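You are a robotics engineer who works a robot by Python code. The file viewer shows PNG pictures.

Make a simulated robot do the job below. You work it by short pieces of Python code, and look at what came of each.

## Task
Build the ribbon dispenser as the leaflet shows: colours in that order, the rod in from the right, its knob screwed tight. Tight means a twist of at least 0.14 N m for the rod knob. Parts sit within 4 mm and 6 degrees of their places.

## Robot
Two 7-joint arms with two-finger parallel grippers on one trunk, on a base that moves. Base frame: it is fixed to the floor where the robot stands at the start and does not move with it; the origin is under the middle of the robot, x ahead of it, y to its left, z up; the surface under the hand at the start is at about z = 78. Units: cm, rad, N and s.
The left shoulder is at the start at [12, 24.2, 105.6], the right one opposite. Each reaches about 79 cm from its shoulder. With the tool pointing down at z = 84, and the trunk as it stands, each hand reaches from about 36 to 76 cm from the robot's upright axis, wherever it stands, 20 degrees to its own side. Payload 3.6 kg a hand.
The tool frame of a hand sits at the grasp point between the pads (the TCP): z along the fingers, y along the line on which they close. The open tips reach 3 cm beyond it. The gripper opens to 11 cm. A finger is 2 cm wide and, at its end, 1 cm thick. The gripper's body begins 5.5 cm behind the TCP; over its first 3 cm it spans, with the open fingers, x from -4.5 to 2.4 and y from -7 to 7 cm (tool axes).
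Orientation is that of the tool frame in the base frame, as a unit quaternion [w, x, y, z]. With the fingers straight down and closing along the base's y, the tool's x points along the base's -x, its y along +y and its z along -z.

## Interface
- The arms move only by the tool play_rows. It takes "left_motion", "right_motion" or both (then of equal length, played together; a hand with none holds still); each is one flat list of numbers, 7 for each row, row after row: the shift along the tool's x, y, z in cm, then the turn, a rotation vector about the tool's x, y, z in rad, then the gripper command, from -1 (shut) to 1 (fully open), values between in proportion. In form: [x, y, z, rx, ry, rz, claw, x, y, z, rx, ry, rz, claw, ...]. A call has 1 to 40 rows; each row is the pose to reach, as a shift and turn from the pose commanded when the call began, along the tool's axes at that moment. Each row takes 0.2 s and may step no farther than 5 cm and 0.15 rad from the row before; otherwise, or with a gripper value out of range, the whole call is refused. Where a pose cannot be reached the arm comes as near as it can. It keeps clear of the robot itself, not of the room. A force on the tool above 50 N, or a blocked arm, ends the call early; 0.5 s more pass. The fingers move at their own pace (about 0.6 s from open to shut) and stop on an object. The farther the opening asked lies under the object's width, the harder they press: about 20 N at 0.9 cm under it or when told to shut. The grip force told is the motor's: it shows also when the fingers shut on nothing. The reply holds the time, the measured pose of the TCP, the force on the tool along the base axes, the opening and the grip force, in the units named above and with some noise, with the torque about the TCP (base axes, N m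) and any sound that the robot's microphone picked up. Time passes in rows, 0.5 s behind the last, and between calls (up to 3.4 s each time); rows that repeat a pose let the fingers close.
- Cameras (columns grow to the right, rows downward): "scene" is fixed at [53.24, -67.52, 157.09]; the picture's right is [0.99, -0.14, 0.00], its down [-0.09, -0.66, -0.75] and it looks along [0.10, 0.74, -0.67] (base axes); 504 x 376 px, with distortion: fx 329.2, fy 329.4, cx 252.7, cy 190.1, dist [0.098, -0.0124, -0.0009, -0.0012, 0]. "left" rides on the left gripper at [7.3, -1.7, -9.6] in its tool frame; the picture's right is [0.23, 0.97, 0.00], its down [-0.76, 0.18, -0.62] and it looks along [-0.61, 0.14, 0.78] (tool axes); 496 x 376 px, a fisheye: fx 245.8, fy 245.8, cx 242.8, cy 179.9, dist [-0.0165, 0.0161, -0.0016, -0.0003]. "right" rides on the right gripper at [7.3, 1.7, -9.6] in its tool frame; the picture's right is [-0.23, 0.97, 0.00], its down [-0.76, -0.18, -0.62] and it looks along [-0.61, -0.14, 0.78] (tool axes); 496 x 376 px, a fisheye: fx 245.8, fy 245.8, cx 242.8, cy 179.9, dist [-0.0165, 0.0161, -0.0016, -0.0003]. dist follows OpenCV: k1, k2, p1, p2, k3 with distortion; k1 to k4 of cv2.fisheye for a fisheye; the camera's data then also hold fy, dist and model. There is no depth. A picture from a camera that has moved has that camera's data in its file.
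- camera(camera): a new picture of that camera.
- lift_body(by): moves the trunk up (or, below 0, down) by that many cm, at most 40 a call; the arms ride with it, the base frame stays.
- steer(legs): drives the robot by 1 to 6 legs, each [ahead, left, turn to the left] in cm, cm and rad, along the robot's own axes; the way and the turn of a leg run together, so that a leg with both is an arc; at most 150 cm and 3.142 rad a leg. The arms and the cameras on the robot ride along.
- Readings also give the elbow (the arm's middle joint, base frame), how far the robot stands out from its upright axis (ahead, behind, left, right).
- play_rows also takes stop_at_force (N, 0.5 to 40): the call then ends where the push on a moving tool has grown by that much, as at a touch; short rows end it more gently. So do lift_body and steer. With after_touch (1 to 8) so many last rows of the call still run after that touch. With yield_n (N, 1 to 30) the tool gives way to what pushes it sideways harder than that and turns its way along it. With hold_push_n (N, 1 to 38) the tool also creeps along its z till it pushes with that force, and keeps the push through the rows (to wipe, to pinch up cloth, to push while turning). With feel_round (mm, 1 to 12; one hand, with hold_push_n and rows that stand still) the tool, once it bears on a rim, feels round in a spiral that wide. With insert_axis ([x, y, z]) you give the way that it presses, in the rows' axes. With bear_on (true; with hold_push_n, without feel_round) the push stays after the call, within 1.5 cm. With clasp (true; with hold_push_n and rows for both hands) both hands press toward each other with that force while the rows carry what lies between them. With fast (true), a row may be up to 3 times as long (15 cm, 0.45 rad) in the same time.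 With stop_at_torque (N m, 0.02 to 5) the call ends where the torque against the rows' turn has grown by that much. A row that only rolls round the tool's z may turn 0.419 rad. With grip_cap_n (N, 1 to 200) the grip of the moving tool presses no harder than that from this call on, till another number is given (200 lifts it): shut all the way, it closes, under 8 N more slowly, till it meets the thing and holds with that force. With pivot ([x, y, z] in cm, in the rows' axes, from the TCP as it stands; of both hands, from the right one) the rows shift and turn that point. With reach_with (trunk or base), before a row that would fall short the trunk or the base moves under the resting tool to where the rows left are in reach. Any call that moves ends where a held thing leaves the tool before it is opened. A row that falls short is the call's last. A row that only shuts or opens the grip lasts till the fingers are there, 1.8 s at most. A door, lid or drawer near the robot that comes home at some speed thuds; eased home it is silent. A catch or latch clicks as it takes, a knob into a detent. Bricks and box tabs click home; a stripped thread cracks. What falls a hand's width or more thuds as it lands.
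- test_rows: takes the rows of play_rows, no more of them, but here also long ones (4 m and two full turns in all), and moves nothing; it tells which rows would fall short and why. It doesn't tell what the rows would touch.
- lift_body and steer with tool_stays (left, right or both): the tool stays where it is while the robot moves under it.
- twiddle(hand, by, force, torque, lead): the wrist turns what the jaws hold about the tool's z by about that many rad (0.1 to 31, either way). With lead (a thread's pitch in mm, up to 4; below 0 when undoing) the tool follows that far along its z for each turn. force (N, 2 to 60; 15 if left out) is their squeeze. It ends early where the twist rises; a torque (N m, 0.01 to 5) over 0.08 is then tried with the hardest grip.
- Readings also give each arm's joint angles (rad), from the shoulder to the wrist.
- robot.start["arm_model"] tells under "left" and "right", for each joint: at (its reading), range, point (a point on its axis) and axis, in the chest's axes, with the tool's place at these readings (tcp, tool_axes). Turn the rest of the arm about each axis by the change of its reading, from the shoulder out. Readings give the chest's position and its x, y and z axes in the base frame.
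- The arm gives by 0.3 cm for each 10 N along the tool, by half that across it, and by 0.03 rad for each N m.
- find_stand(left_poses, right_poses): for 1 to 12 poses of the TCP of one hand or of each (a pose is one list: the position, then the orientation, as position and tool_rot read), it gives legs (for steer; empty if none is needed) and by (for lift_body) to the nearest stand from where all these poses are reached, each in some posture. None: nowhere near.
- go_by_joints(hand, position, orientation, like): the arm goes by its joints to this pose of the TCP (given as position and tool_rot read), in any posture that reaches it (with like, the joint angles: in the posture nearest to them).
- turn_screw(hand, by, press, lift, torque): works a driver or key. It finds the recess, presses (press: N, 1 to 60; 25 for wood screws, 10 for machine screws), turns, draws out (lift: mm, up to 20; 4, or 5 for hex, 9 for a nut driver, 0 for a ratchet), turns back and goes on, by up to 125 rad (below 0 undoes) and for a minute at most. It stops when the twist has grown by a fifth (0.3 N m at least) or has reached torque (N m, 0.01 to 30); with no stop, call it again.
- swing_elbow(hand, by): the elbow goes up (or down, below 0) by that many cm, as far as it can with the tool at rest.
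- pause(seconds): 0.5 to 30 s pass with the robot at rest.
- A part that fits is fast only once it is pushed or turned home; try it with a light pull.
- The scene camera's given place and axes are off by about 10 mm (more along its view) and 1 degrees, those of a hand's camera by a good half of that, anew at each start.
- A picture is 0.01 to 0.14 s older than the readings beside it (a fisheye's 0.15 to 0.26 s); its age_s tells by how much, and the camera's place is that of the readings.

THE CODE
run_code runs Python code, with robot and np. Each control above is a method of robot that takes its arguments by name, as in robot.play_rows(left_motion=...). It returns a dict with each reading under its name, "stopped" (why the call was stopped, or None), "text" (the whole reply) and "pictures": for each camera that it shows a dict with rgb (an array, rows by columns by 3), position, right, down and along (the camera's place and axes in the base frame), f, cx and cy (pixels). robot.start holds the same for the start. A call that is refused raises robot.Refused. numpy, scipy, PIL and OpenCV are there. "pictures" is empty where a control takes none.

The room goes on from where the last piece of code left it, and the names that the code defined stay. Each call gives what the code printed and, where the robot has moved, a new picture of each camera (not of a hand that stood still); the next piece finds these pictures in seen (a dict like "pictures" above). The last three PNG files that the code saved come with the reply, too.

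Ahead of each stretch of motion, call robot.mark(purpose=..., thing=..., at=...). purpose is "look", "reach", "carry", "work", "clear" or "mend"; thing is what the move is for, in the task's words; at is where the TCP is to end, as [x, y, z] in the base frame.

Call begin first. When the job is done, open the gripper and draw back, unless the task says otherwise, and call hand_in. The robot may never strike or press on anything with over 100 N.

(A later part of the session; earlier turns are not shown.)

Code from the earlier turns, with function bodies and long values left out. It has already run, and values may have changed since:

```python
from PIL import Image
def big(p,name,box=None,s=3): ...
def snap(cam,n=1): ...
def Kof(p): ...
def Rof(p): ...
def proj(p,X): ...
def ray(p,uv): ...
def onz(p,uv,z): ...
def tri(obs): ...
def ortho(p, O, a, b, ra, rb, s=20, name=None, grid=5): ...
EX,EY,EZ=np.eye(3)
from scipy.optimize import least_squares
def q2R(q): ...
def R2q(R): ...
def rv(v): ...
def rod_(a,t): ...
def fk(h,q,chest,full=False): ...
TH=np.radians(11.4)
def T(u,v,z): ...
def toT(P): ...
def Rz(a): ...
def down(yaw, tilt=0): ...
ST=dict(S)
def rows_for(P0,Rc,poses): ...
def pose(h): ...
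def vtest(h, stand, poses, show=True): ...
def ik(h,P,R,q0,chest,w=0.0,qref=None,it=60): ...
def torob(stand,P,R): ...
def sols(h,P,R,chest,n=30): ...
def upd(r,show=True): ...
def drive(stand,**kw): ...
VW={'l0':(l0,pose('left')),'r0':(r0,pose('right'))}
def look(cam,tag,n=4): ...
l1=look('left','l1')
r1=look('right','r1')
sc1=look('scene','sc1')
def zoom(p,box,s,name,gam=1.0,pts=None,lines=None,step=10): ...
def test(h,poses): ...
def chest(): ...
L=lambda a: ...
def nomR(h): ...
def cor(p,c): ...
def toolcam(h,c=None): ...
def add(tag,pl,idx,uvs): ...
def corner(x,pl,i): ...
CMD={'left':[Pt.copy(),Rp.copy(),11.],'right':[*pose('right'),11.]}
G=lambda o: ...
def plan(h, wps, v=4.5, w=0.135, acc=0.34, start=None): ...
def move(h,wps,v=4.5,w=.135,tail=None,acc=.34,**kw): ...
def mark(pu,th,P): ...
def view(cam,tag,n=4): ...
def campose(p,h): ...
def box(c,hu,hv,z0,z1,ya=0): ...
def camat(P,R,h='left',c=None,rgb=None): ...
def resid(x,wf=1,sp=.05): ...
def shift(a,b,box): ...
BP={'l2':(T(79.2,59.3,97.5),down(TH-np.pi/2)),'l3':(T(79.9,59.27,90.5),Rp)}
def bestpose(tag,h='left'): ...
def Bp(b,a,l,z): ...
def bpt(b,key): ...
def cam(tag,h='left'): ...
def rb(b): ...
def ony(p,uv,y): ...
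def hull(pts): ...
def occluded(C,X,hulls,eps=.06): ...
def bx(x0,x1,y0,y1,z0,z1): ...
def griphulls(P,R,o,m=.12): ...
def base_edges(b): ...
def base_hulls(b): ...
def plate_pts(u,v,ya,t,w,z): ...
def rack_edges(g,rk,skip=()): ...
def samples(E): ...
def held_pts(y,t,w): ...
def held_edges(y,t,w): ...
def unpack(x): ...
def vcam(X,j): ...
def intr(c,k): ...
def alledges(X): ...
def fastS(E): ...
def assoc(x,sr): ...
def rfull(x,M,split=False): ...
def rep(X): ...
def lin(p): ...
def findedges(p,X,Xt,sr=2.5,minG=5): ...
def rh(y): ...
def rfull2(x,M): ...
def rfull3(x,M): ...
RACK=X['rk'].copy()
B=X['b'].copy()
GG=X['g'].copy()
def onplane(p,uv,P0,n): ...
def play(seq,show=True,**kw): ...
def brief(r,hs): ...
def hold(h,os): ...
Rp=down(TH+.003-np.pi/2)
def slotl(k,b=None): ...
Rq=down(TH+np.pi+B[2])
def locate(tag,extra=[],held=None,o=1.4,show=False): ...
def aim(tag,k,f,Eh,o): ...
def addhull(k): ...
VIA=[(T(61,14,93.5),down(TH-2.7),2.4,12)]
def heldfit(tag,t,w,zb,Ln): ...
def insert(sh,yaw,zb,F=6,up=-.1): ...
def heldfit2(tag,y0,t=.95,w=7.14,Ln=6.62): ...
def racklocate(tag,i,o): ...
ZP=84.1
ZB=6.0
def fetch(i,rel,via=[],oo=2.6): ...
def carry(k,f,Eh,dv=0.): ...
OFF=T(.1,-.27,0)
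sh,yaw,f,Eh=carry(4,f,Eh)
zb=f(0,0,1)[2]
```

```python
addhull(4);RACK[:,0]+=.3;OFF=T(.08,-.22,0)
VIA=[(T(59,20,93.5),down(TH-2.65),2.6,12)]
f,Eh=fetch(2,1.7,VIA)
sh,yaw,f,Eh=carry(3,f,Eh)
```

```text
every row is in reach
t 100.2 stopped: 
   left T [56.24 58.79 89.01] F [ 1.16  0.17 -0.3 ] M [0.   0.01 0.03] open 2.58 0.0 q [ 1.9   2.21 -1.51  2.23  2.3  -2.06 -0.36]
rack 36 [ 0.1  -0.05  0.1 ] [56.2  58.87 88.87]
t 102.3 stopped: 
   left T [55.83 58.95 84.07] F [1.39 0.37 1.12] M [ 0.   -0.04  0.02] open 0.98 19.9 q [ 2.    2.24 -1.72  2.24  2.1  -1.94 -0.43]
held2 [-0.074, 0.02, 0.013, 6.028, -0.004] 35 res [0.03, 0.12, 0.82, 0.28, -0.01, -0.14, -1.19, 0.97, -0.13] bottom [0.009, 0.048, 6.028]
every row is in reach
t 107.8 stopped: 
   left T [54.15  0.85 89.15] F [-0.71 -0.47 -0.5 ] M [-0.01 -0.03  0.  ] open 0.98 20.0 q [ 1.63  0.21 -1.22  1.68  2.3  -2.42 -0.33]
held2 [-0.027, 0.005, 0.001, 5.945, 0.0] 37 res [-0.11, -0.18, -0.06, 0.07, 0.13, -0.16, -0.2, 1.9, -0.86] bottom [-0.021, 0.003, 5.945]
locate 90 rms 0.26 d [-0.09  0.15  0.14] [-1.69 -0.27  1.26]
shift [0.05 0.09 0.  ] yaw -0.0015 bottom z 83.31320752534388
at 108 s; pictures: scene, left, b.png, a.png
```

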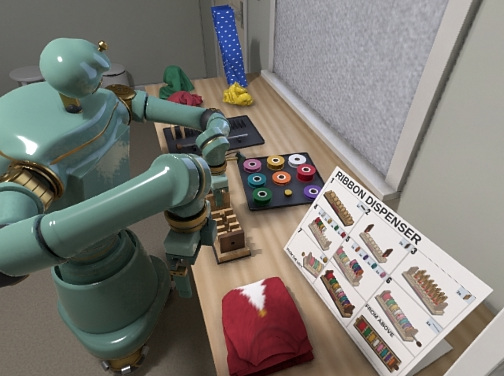

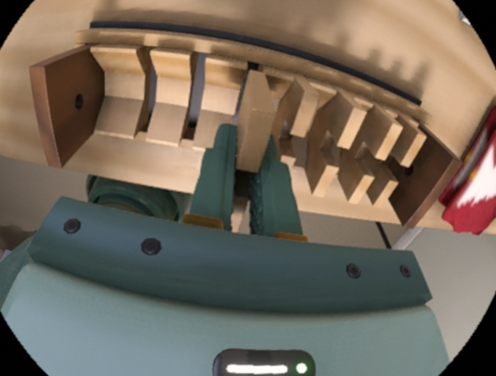

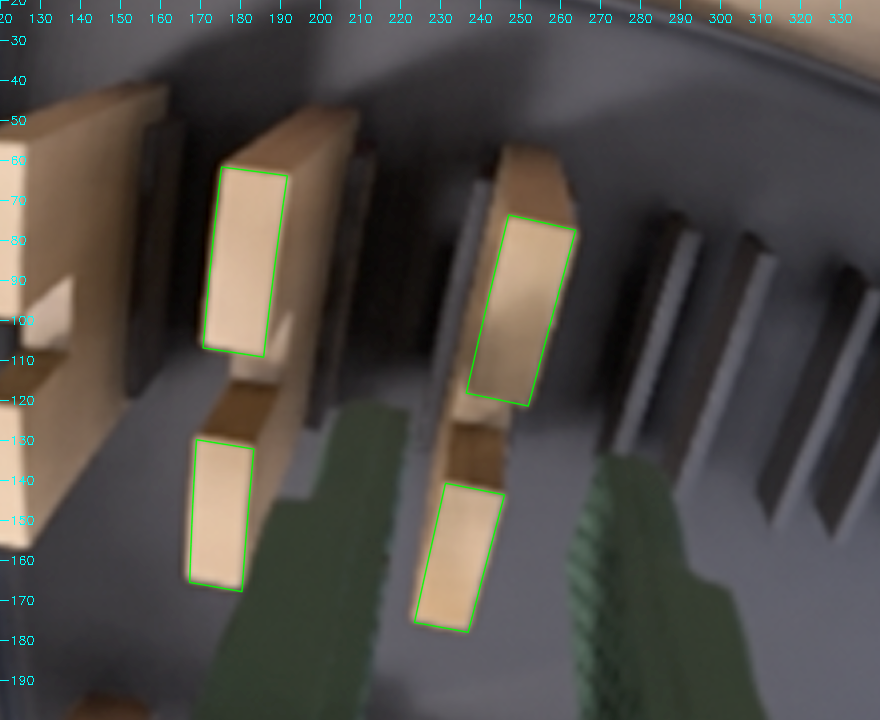

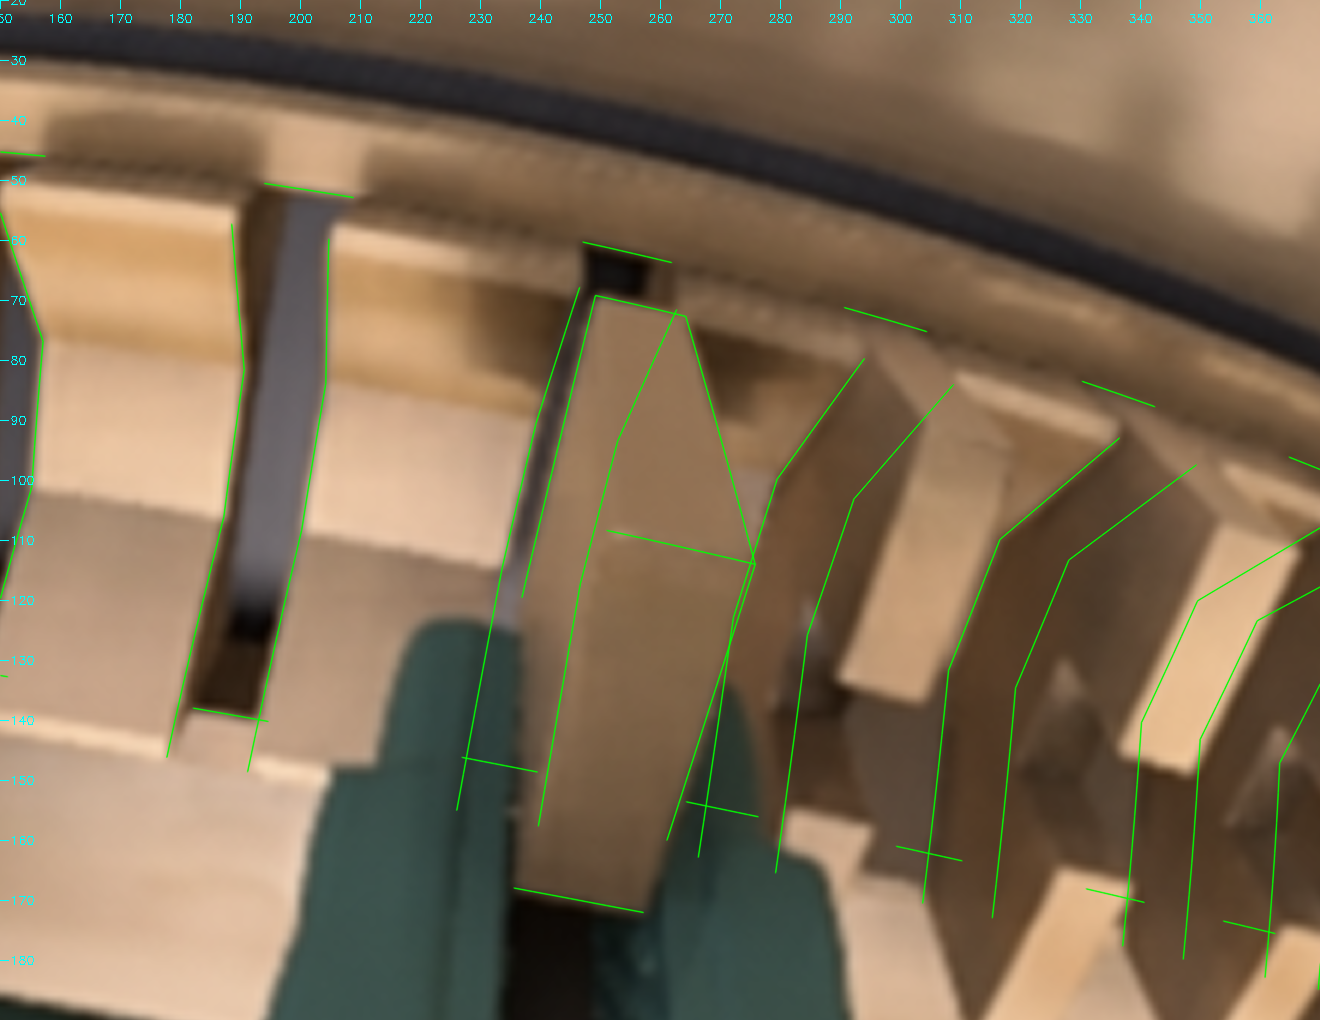

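```python
r=insert(sh+T(-.03,-.02,0),0,6.0)
```

```text
t 109.5 stopped: stopped in row 6 (left hand): the force on the tool changed by as much as was asked; the commanded pose now li
   left T [54.11  0.92 88.23] F [ 0.55 -0.82  1.5 ] M [-0.07 -0.02 -0.02] open 0.98 19.8 q [ 1.61  0.22 -1.22  1.68  2.26 -2.41 -0.35]
bottom at 82.23
at 110 s; pictures: scene, left, b.png
```

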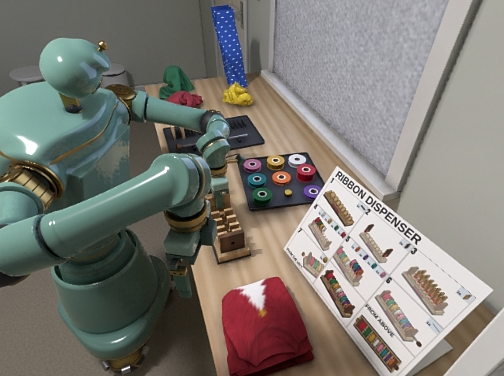

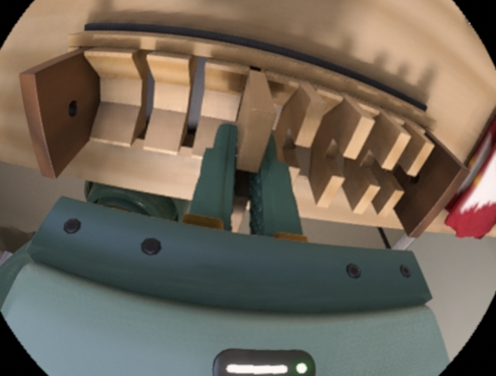

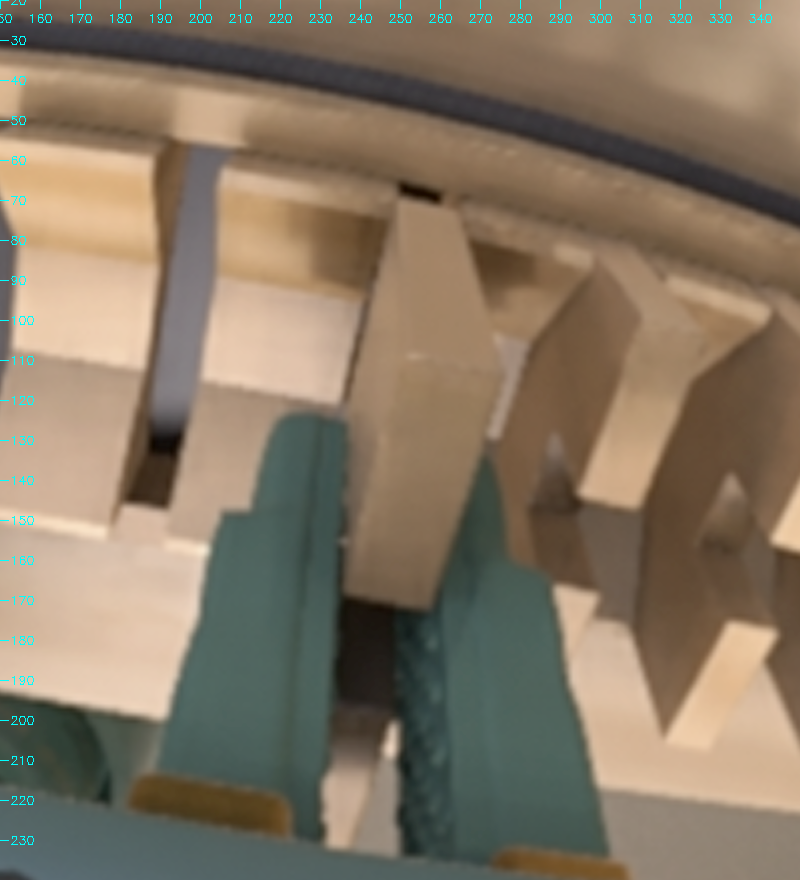

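```python
f,Eh=heldfit2('i',[-.02,0,0,6,0]);sh,yaw=aim('i',3,f,Eh,.95);zoom(VW['i'][0],(215,55,295,135),12,'b.png',1.2,step=5);
```

```text
held2 [-0.084, 0.022, 0.008, 6.037, -0.0] 34 res [-0.13, -0.08, 0.04, 0.78, 0.22, -0.26, -0.61, 1.16, -0.72] bottom [-0.034, 0.024, 6.037]
locate 87 rms 0.26 d [-0.01  0.22  0.01] [-1.32 -0.28  0.63]
shift [-0.02 -0.04  0.  ] yaw -0.0016 bottom z 82.21528782748418
at 110 s; pictures: a.png, b.png
```

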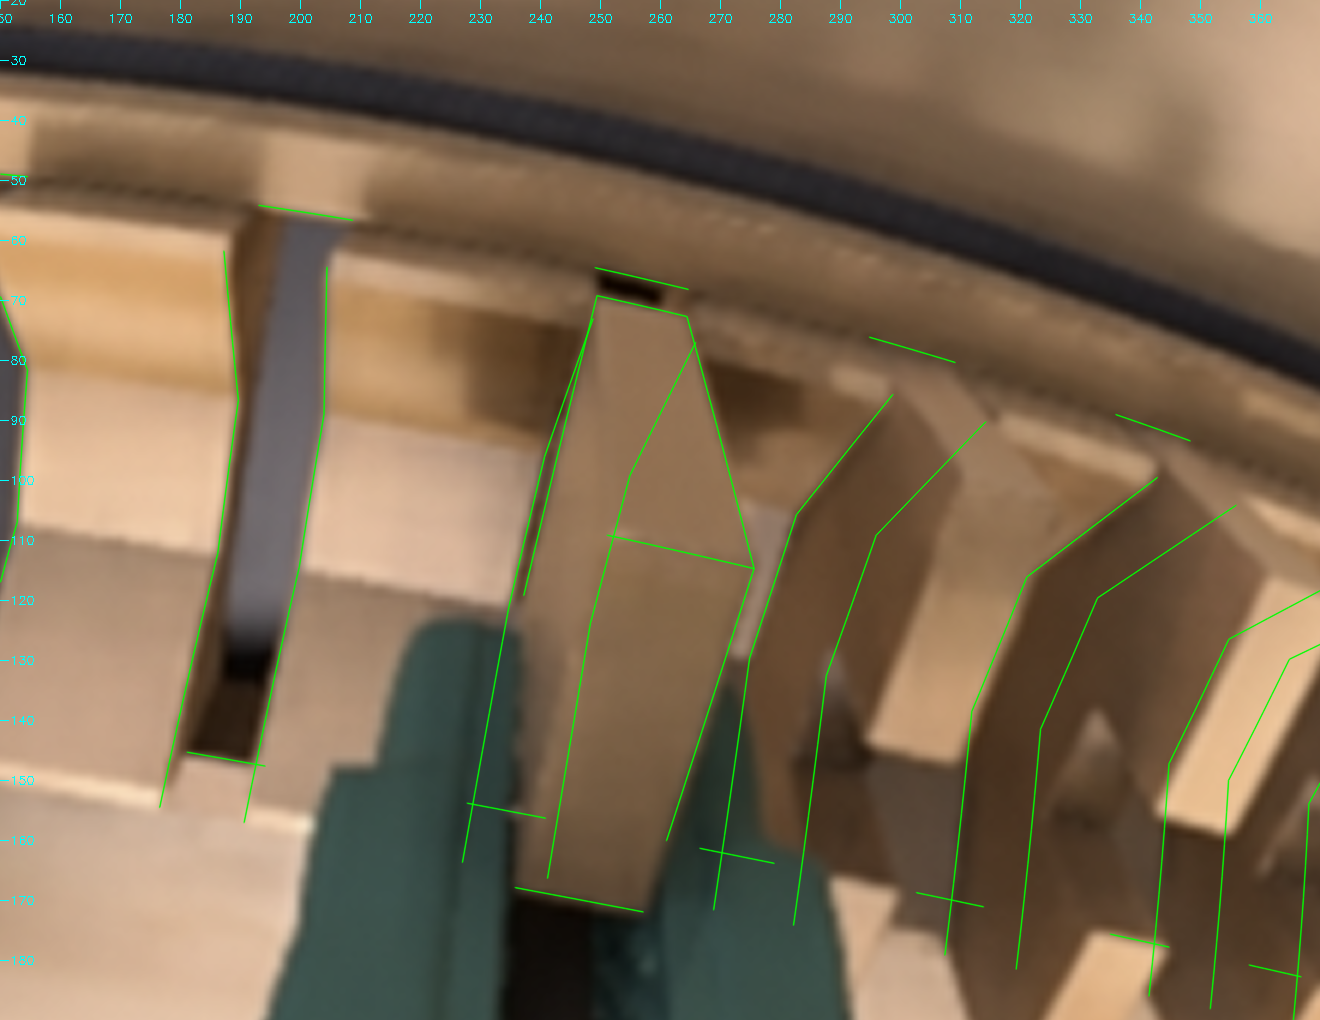

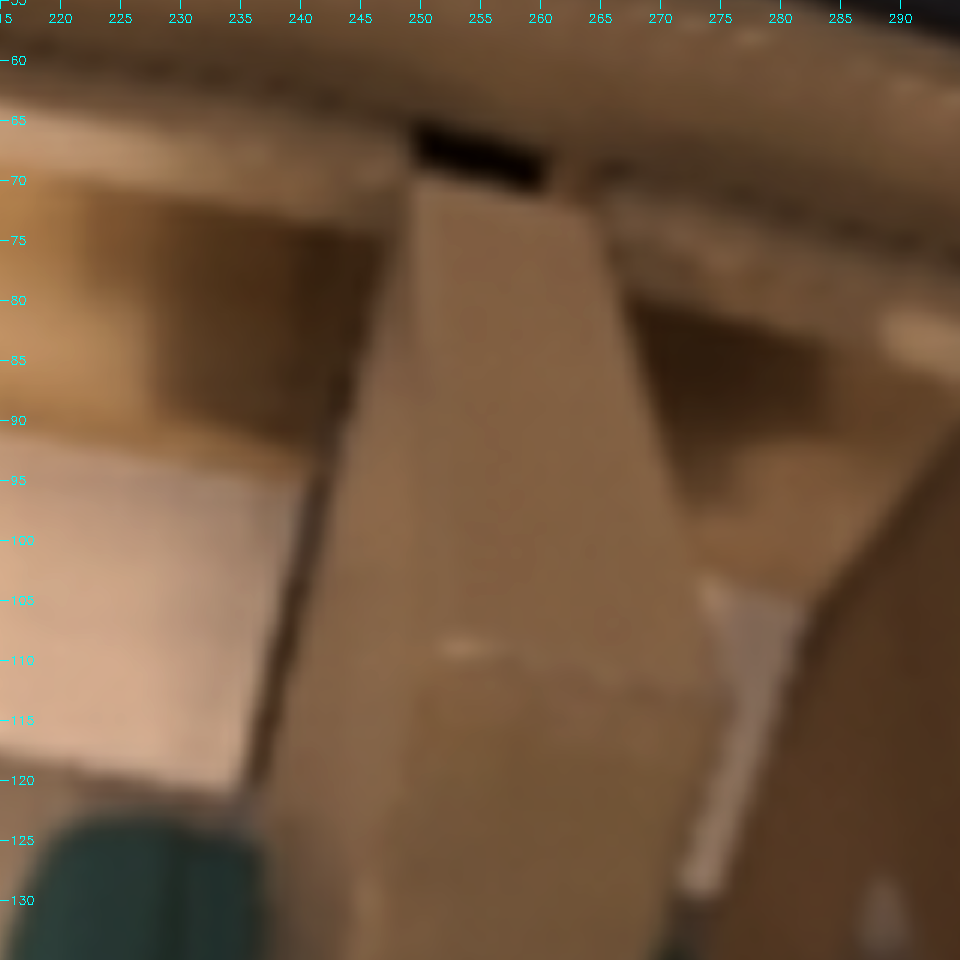

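```python
r=insert(T(-.03,-.05,0),-.001,6.0,up=0)
```

```text
t 112.7 stopped: stopped in row 12 (left hand): the force on the tool changed by as much as was asked; the commanded pose now l
   left T [54.24  0.8  84.74] F [0.39 0.43 2.7 ] M [-0.   -0.07 -0.02] open 0.98 19.7 q [ 1.51  0.21 -1.22  1.68  2.15 -2.38 -0.4 ]
bottom at 78.74
at 113 s; pictures: scene, left, b.png
```

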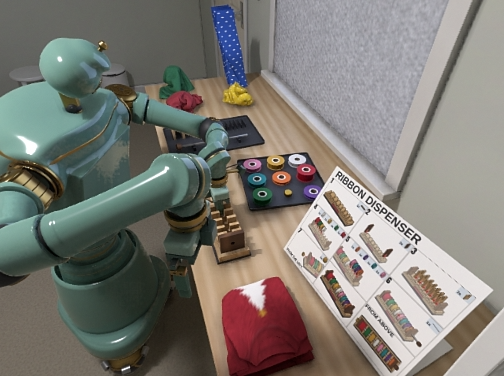

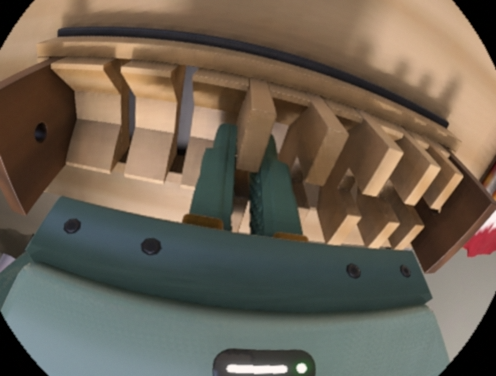

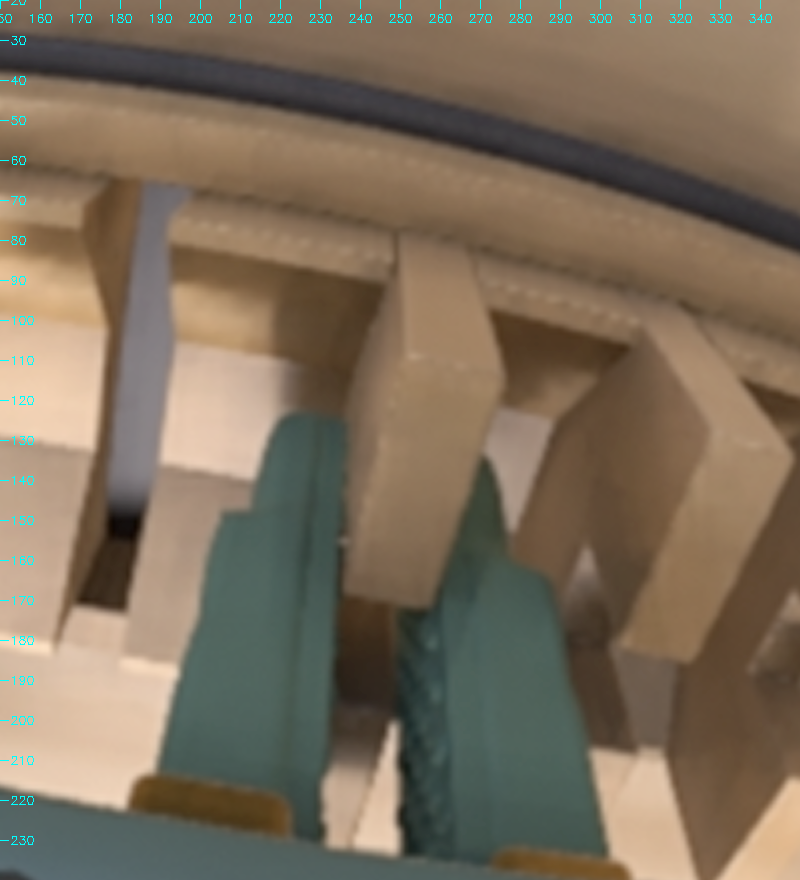

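```python
addhull(3);RACK[:,0]-=.1;OFF=T(.08,-.22,0)
VIA=[(T(60,28,93.5),down(TH-2.45),2.6,14)]
f,Eh=fetch(1,1.9,VIA)
sh,yaw,f,Eh=carry(2,f,Eh)
```

```text
every row is in reach
t 118.0 stopped: 
   left T [51.98 58.83 88.61] F [-0.75 -0.16 -0.2 ] M [ 0.02 -0.01  0.  ] open 2.49 0.1 q [ 1.91  2.37 -1.51  2.35  2.31 -2.05 -0.39]
rack 34 [-0.1   0.09 -0.08] [51.85 59.   88.61]
t 120.1 stopped: 
   left T [52.   58.78 84.27] F [0.19 0.5  0.53] M [0.03 0.   0.  ] open 0.97 20.1 q [ 2.02  2.38 -1.72  2.35  2.12 -2.   -0.43]
held2 [-0.017, 0.017, 0.012, 6.024, -0.001] 37 res [0.03, 0.06, 0.2, 0.1, 0.11, 0.03, -1.01, 0.4, -0.3] bottom [0.064, 0.023, 6.023]
every row is in reach
t 125.2 stopped: 
   left T [54.11  4.65 88.83] F [ 0.63 -0.94 -0.7 ] M [-0.   -0.02  0.04] open 0.97 20.2 q [ 1.66  0.34 -1.27  1.83  2.3  -2.33 -0.35]
held2 [-0.043, 0.022, 0.009, 6.067, 0.002] 35 res [-0.1, -0.2, -0.15, 0.23, 0.28, -0.17, -0.22, 0.26, -0.64] bottom [0.013, 0.01, 6.066]
locate 64 rms 0.41 d [0.01 0.23 0.06] [-0.52 -0.23  1.77]
shift [-0.02 -0.02  0.  ] yaw -0.002 bottom z 83.01986743197205
at 125 s; pictures: scene, left, b.png, a.png
```

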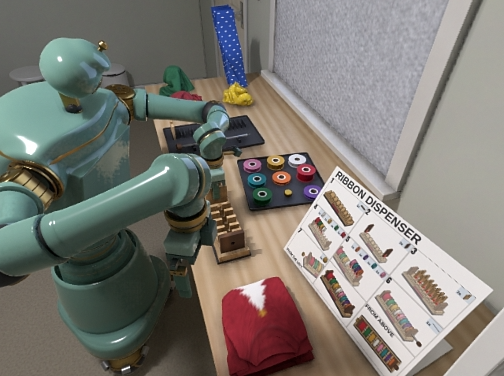

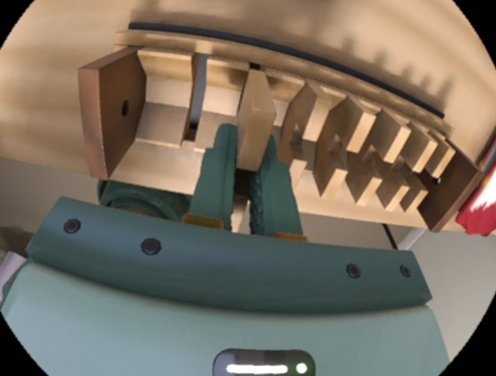

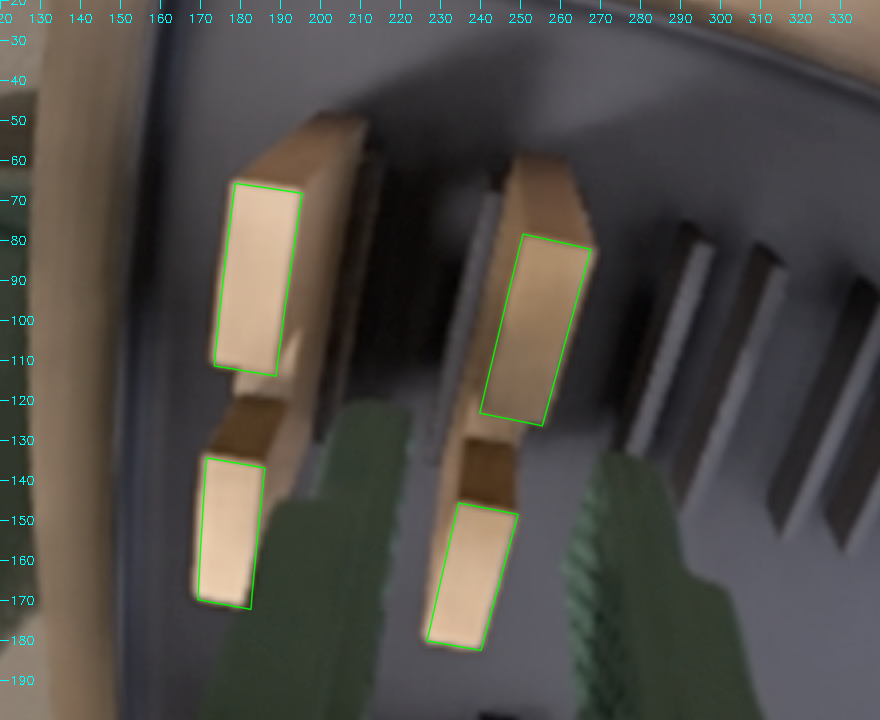

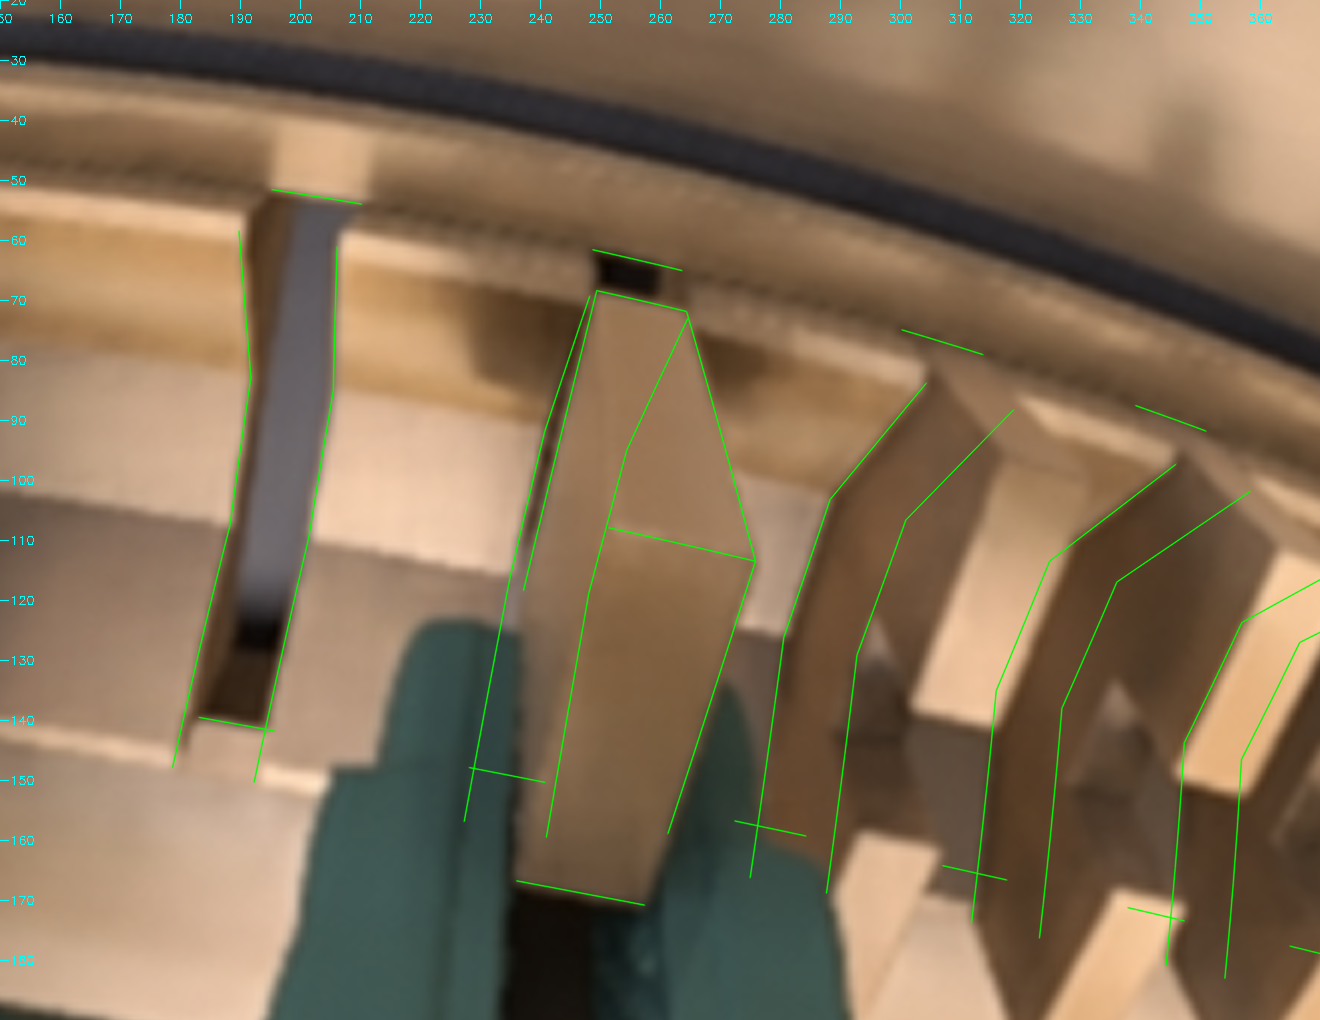

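```python
r=insert(sh+T(-.03,-.07,0),-.001,6.03)
```

```text
t 126.8 stopped: stopped in row 5 (left hand): the force on the tool changed by as much as was asked; the commanded pose now li
   left T [54.15  4.36 88.51] F [-0.84  0.37  0.  ] M [0.05 0.01 0.  ] open 0.97 20.2 q [ 1.64  0.33 -1.26  1.82  2.29 -2.35 -0.34]
bottom at 82.48
at 127 s; pictures: scene, left, b.png
```

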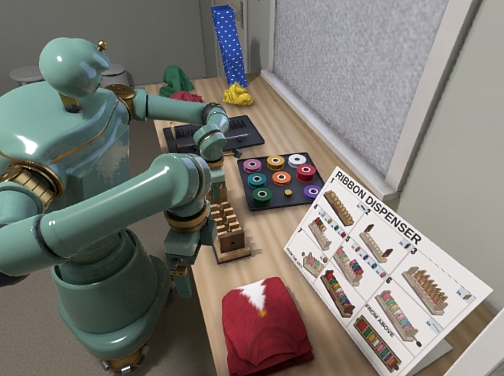

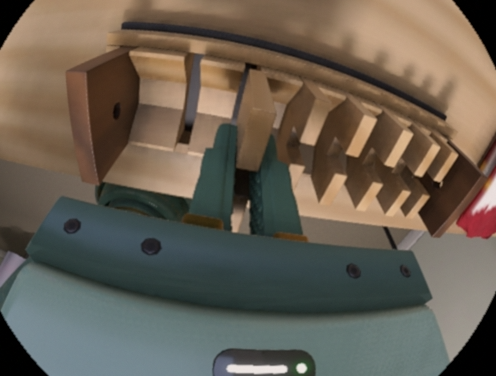

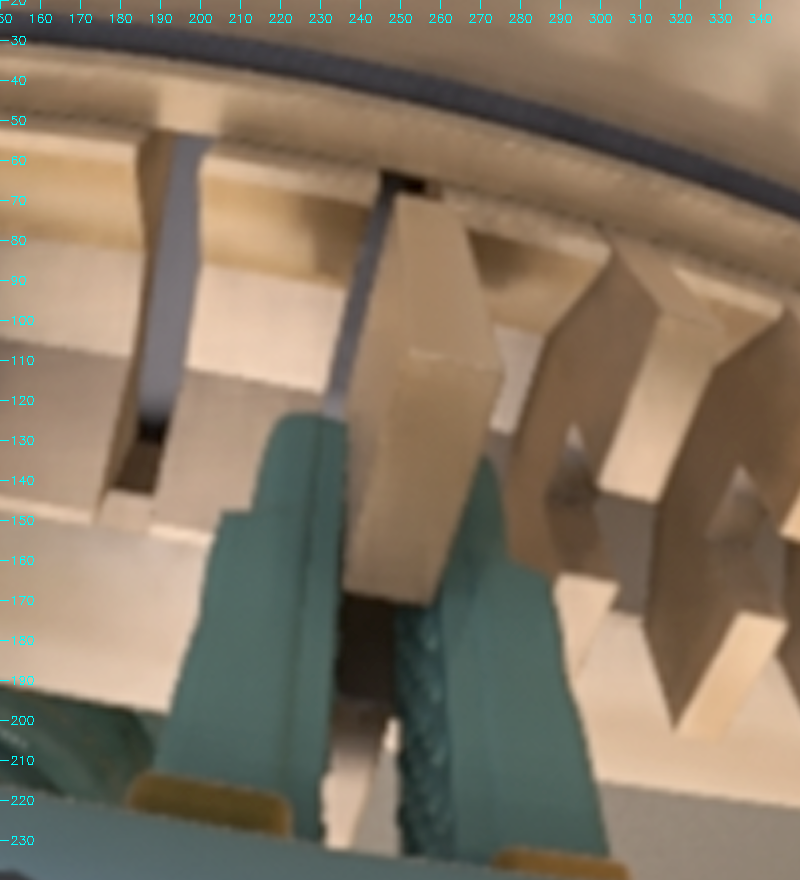

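```python
f,Eh=heldfit2('i',[-.02,0,0,6.05,0]);sh,yaw=aim('i',2,f,Eh,.95)
assert 0.1<toT(sh)[1]<.4
r=insert(sh+T(-.02,-.01,0),0,6.03,up=.2)
```

```text
held2 [-0.037, 0.019, 0.009, 6.058, 0.003] 37 res [0.01, -0.06, -0.09, 0.24, 0.33, -0.18, -0.19, 0.25, -0.61] bottom [0.024, -0.0, 6.058]
locate 63 rms 0.31 d [-0.02  0.06 -0.07] [-0.63 -0.18  2.1 ]
shift [0.02 0.29 0.  ] yaw -0.0033 bottom z 82.38149836837107
t 129.0 stopped: stopped in row 9 (left hand): the force on the tool changed by as much as was asked; the commanded pose now li
   left T [54.05  4.78 86.77] F [ 0.07 -3.69 -1.  ] M [-0.14 -0.08  0.03] open 0.97 20.0 q [ 1.58  0.35 -1.25  1.84  2.23 -2.33 -0.36]
bottom at 80.74
at 129 s; pictures: scene, left, a.png, b.png
```

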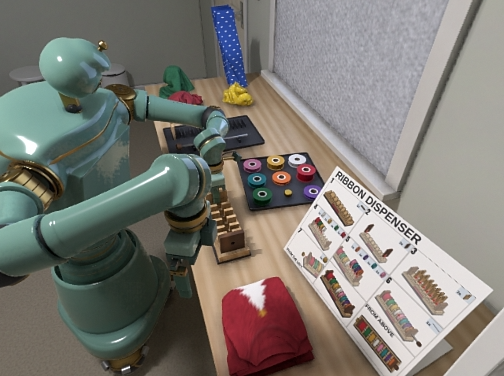

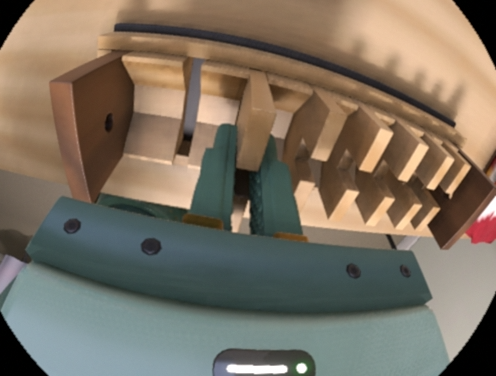

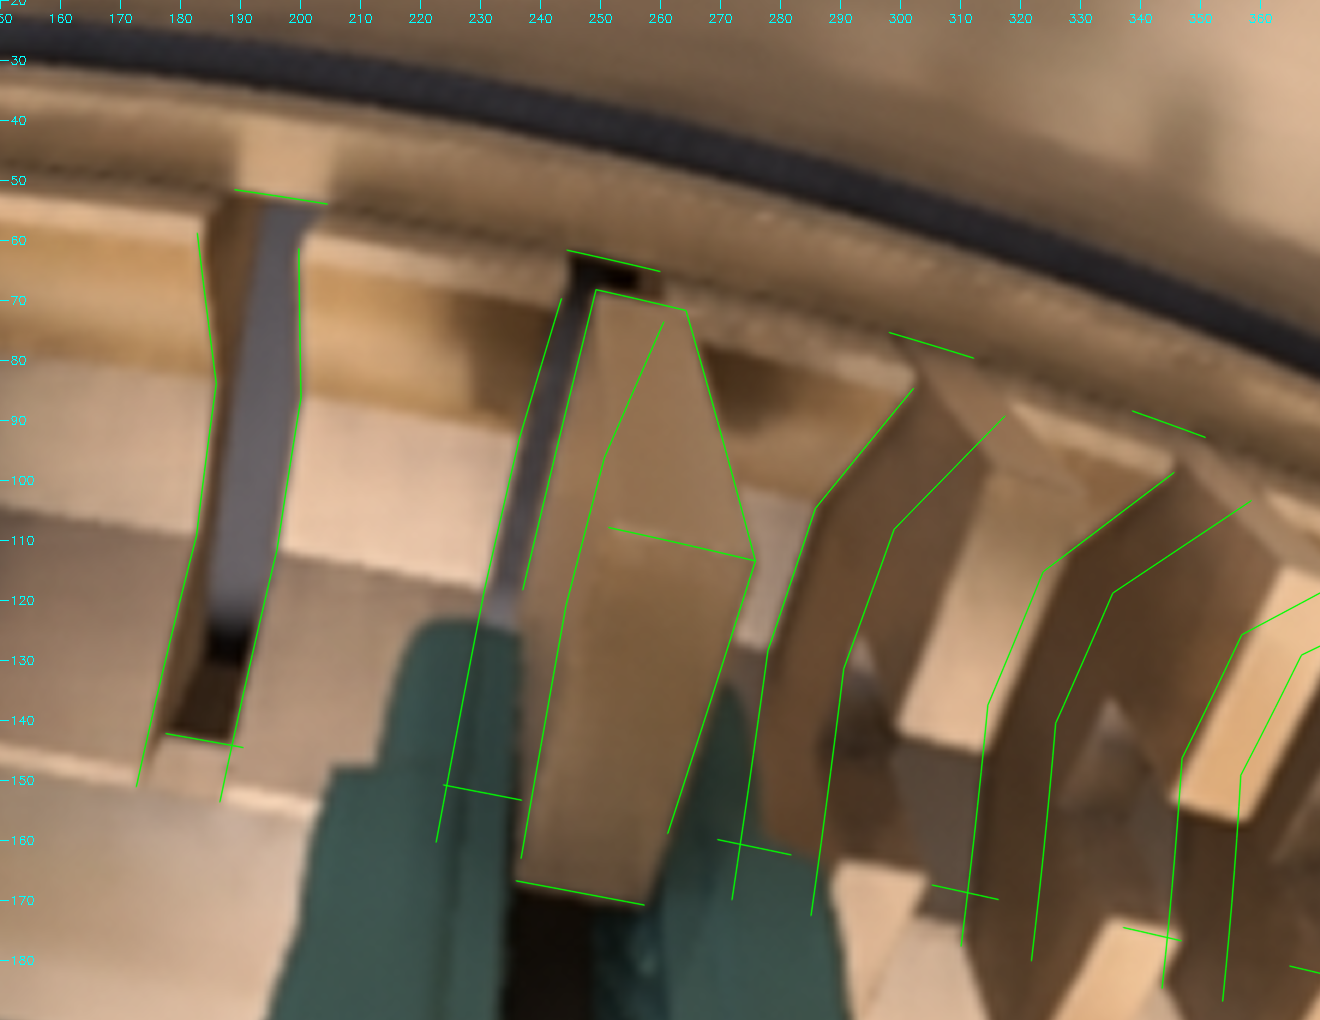

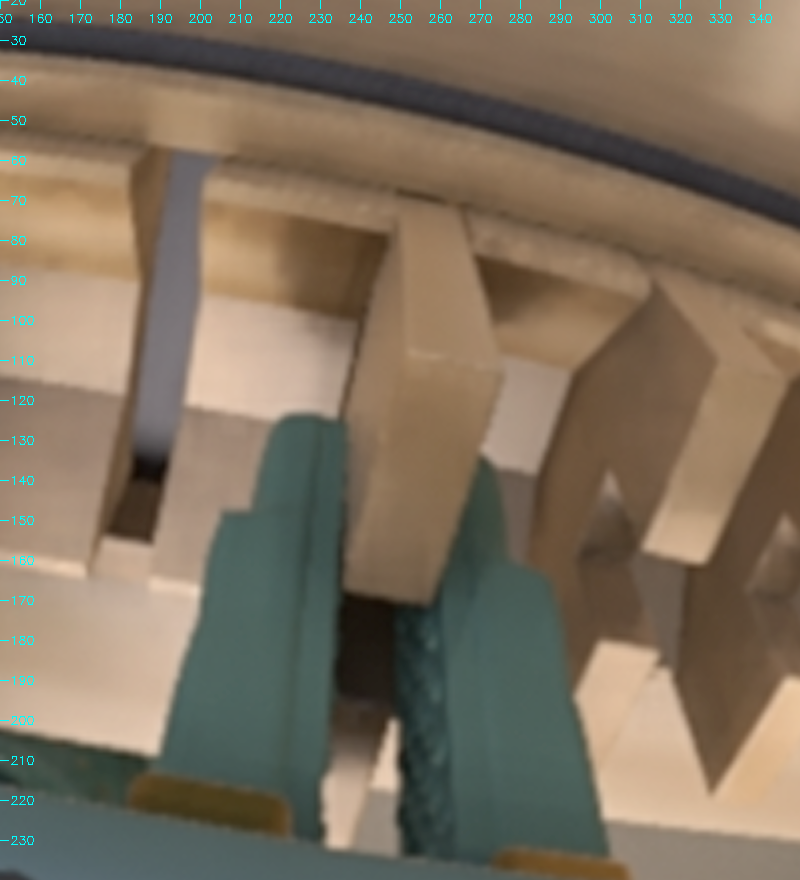

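```python
f,Eh=heldfit2('i',[-.02,0,0,6.05,0]);f,Eh=heldfit2('h2',[-.02,0,0,6.05,0]);sh,yaw=aim('i',2,f,Eh,.95);zoom(VW['i'][0],(225,55,295,125),12,'b.png',1.2,step=5);
```

```text
held2 [-0.061, 0.028, 0.005, 6.09, 0.0] 35 res [-0.08, -0.01, 0.04, 0.38, 0.37, -0.18, -0.42, 0.31, -0.75] bottom [-0.027, 0.026, 6.09]
held2 [-0.043, 0.022, 0.009, 6.067, 0.002] 35 res [-0.1, -0.2, -0.15, 0.23, 0.28, -0.17, -0.22, 0.26, -0.64] bottom [0.013, 0.01, 6.066]
locate 58 rms 0.46 d [-0.02  0.09  0.04] [-0.65 -0.31  3.25]
shift [0.04 0.01 0.  ] yaw -0.0038 bottom z 80.74113137782564
at 129 s; pictures: a.png, b.png
```

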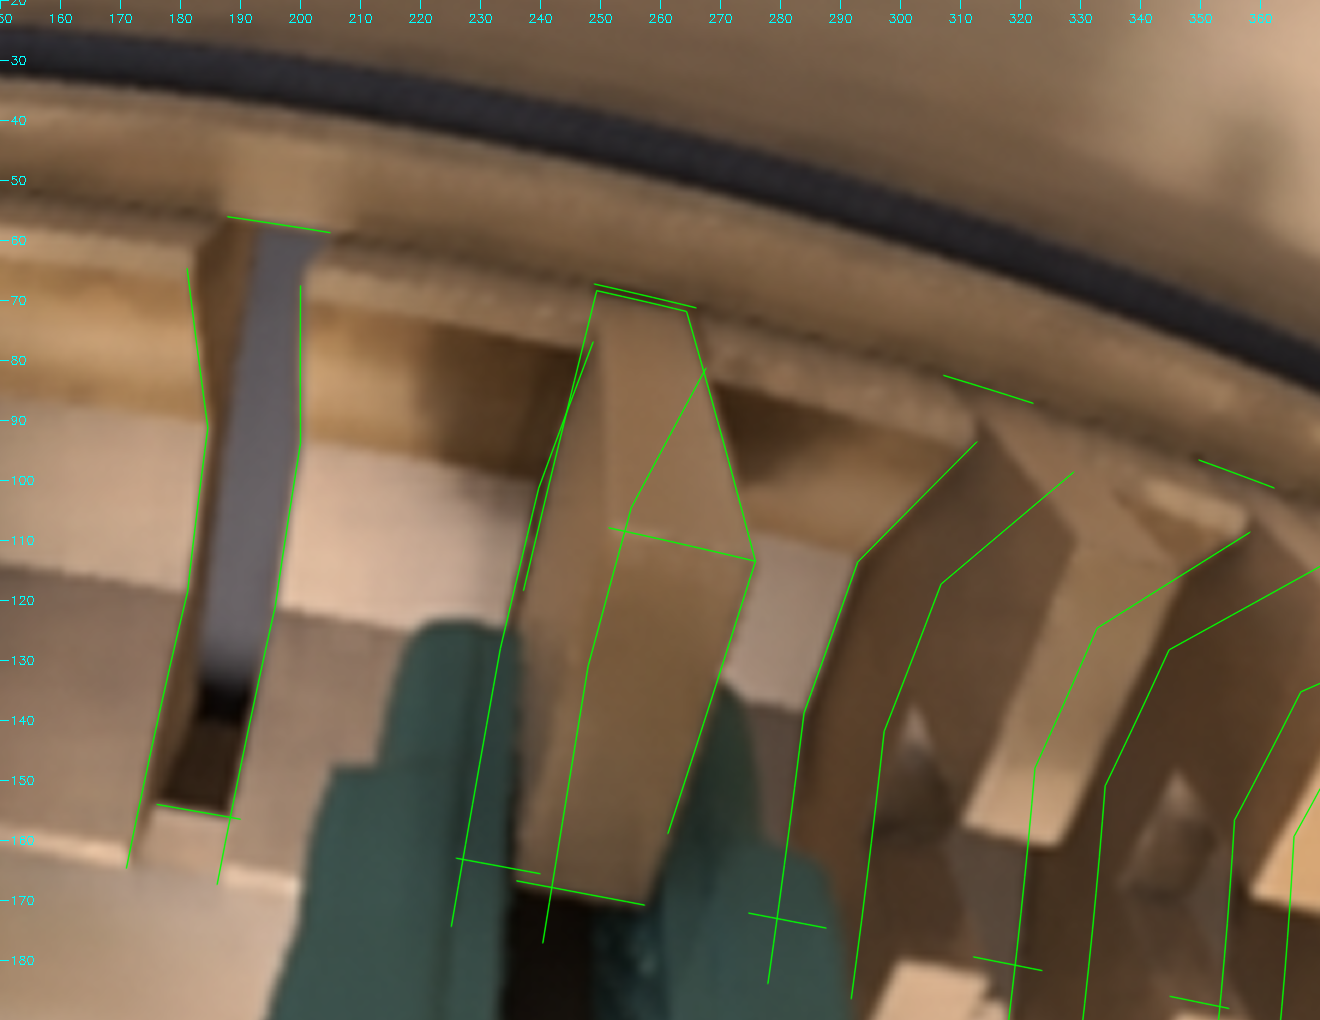

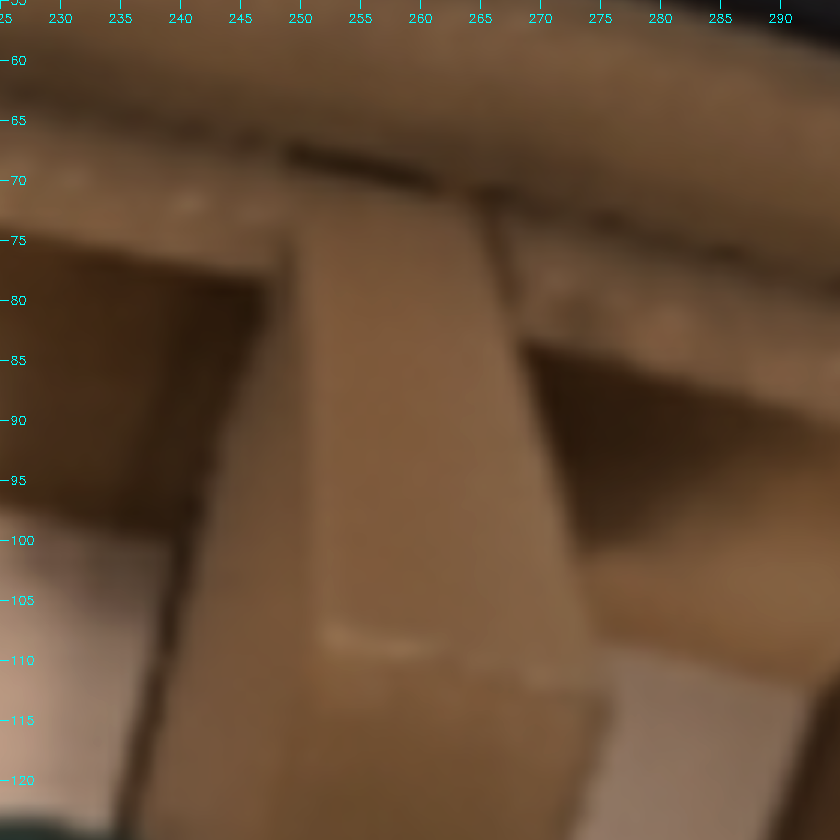

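```python
r=insert(T(.06,-.04,0),-.002,6.05,up=.05)
```

```text
t 131.3 stopped: stopped in row 9 (left hand): the force on the tool changed by as much as was asked; the commanded pose now li
   left T [54.18  4.62 84.81] F [ 0.33 -3.94 -0.1 ] M [-0.03 -0.   -0.02] open 0.97 19.9 q [ 1.54  0.35 -1.26  1.83  2.17 -2.31 -0.39]
bottom at 78.76
at 131 s; pictures: scene, left, b.png
```

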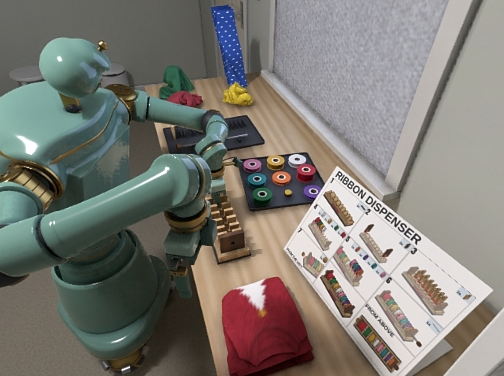

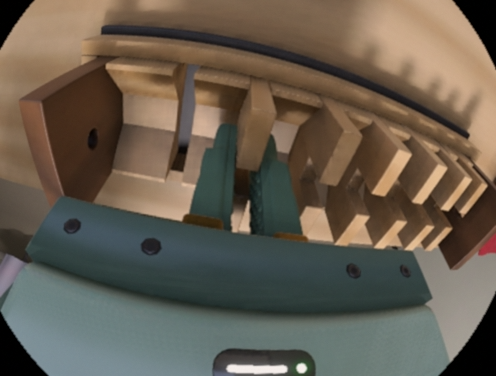

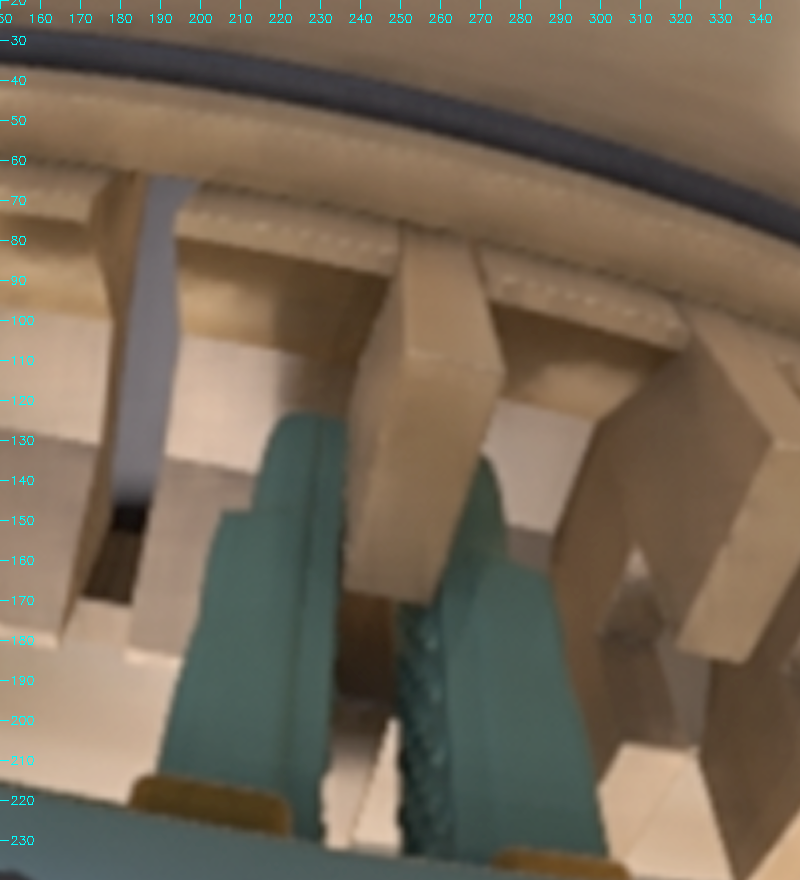

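```python
addhull(2);OFF=T(.05,-.15,0)
VIA=[(T(58,34,93.5),down(TH-2.35),2.6,14)]
f,Eh=fetch(0,2.0,VIA)
sh,yaw,f,Eh=carry(1,f,Eh)
```

```text
left hand would fall short: row 12, 13, 14 (row 12: joint 4 at its end (1 is at the shoulder); short by 3.1 cm and 0.087 rad; another posture of the arm reaches the last pose; with reach_with the robot looks for a place from which the rows are in reach)
Traceback (most recent call last):
  File "code59", line 3, in <module>
    f,Eh=fetch(0,2.0,VIA)
         ~~~~~^^^^^^^^^^^
  File "code48", line 21, in fetch
    if 'every' not in rr['text']: raise Exception('reach')
                                  ^^^^^^^^^^^^^^^^^^^^^^^^
Exception: reach
at 131 s; pictures: scene
```

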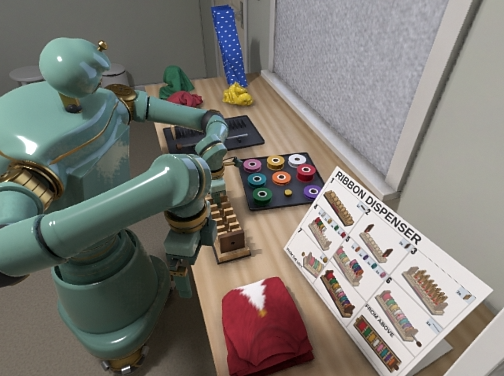

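```python
sc3=snap('scene',10)
zoom(sc3,(230,145,330,215),13,'a.png',.8,step=5);zoom(sc1,(195,180,265,270),11,'b.png',.9,step=5)
a=zoom(r1,(350,0,496,175),5,None,.8);b=zoom(l1,(35,135,195,230),5,None,.8);b=np.pad(b,((0,a.shape[0]-b.shape[0]),(0,0),(0,0)));Image.fromarray(np.hstack([a,b])).save('c.png')
```

```text
at 131 s; pictures: a.png, b.png, c.png
```

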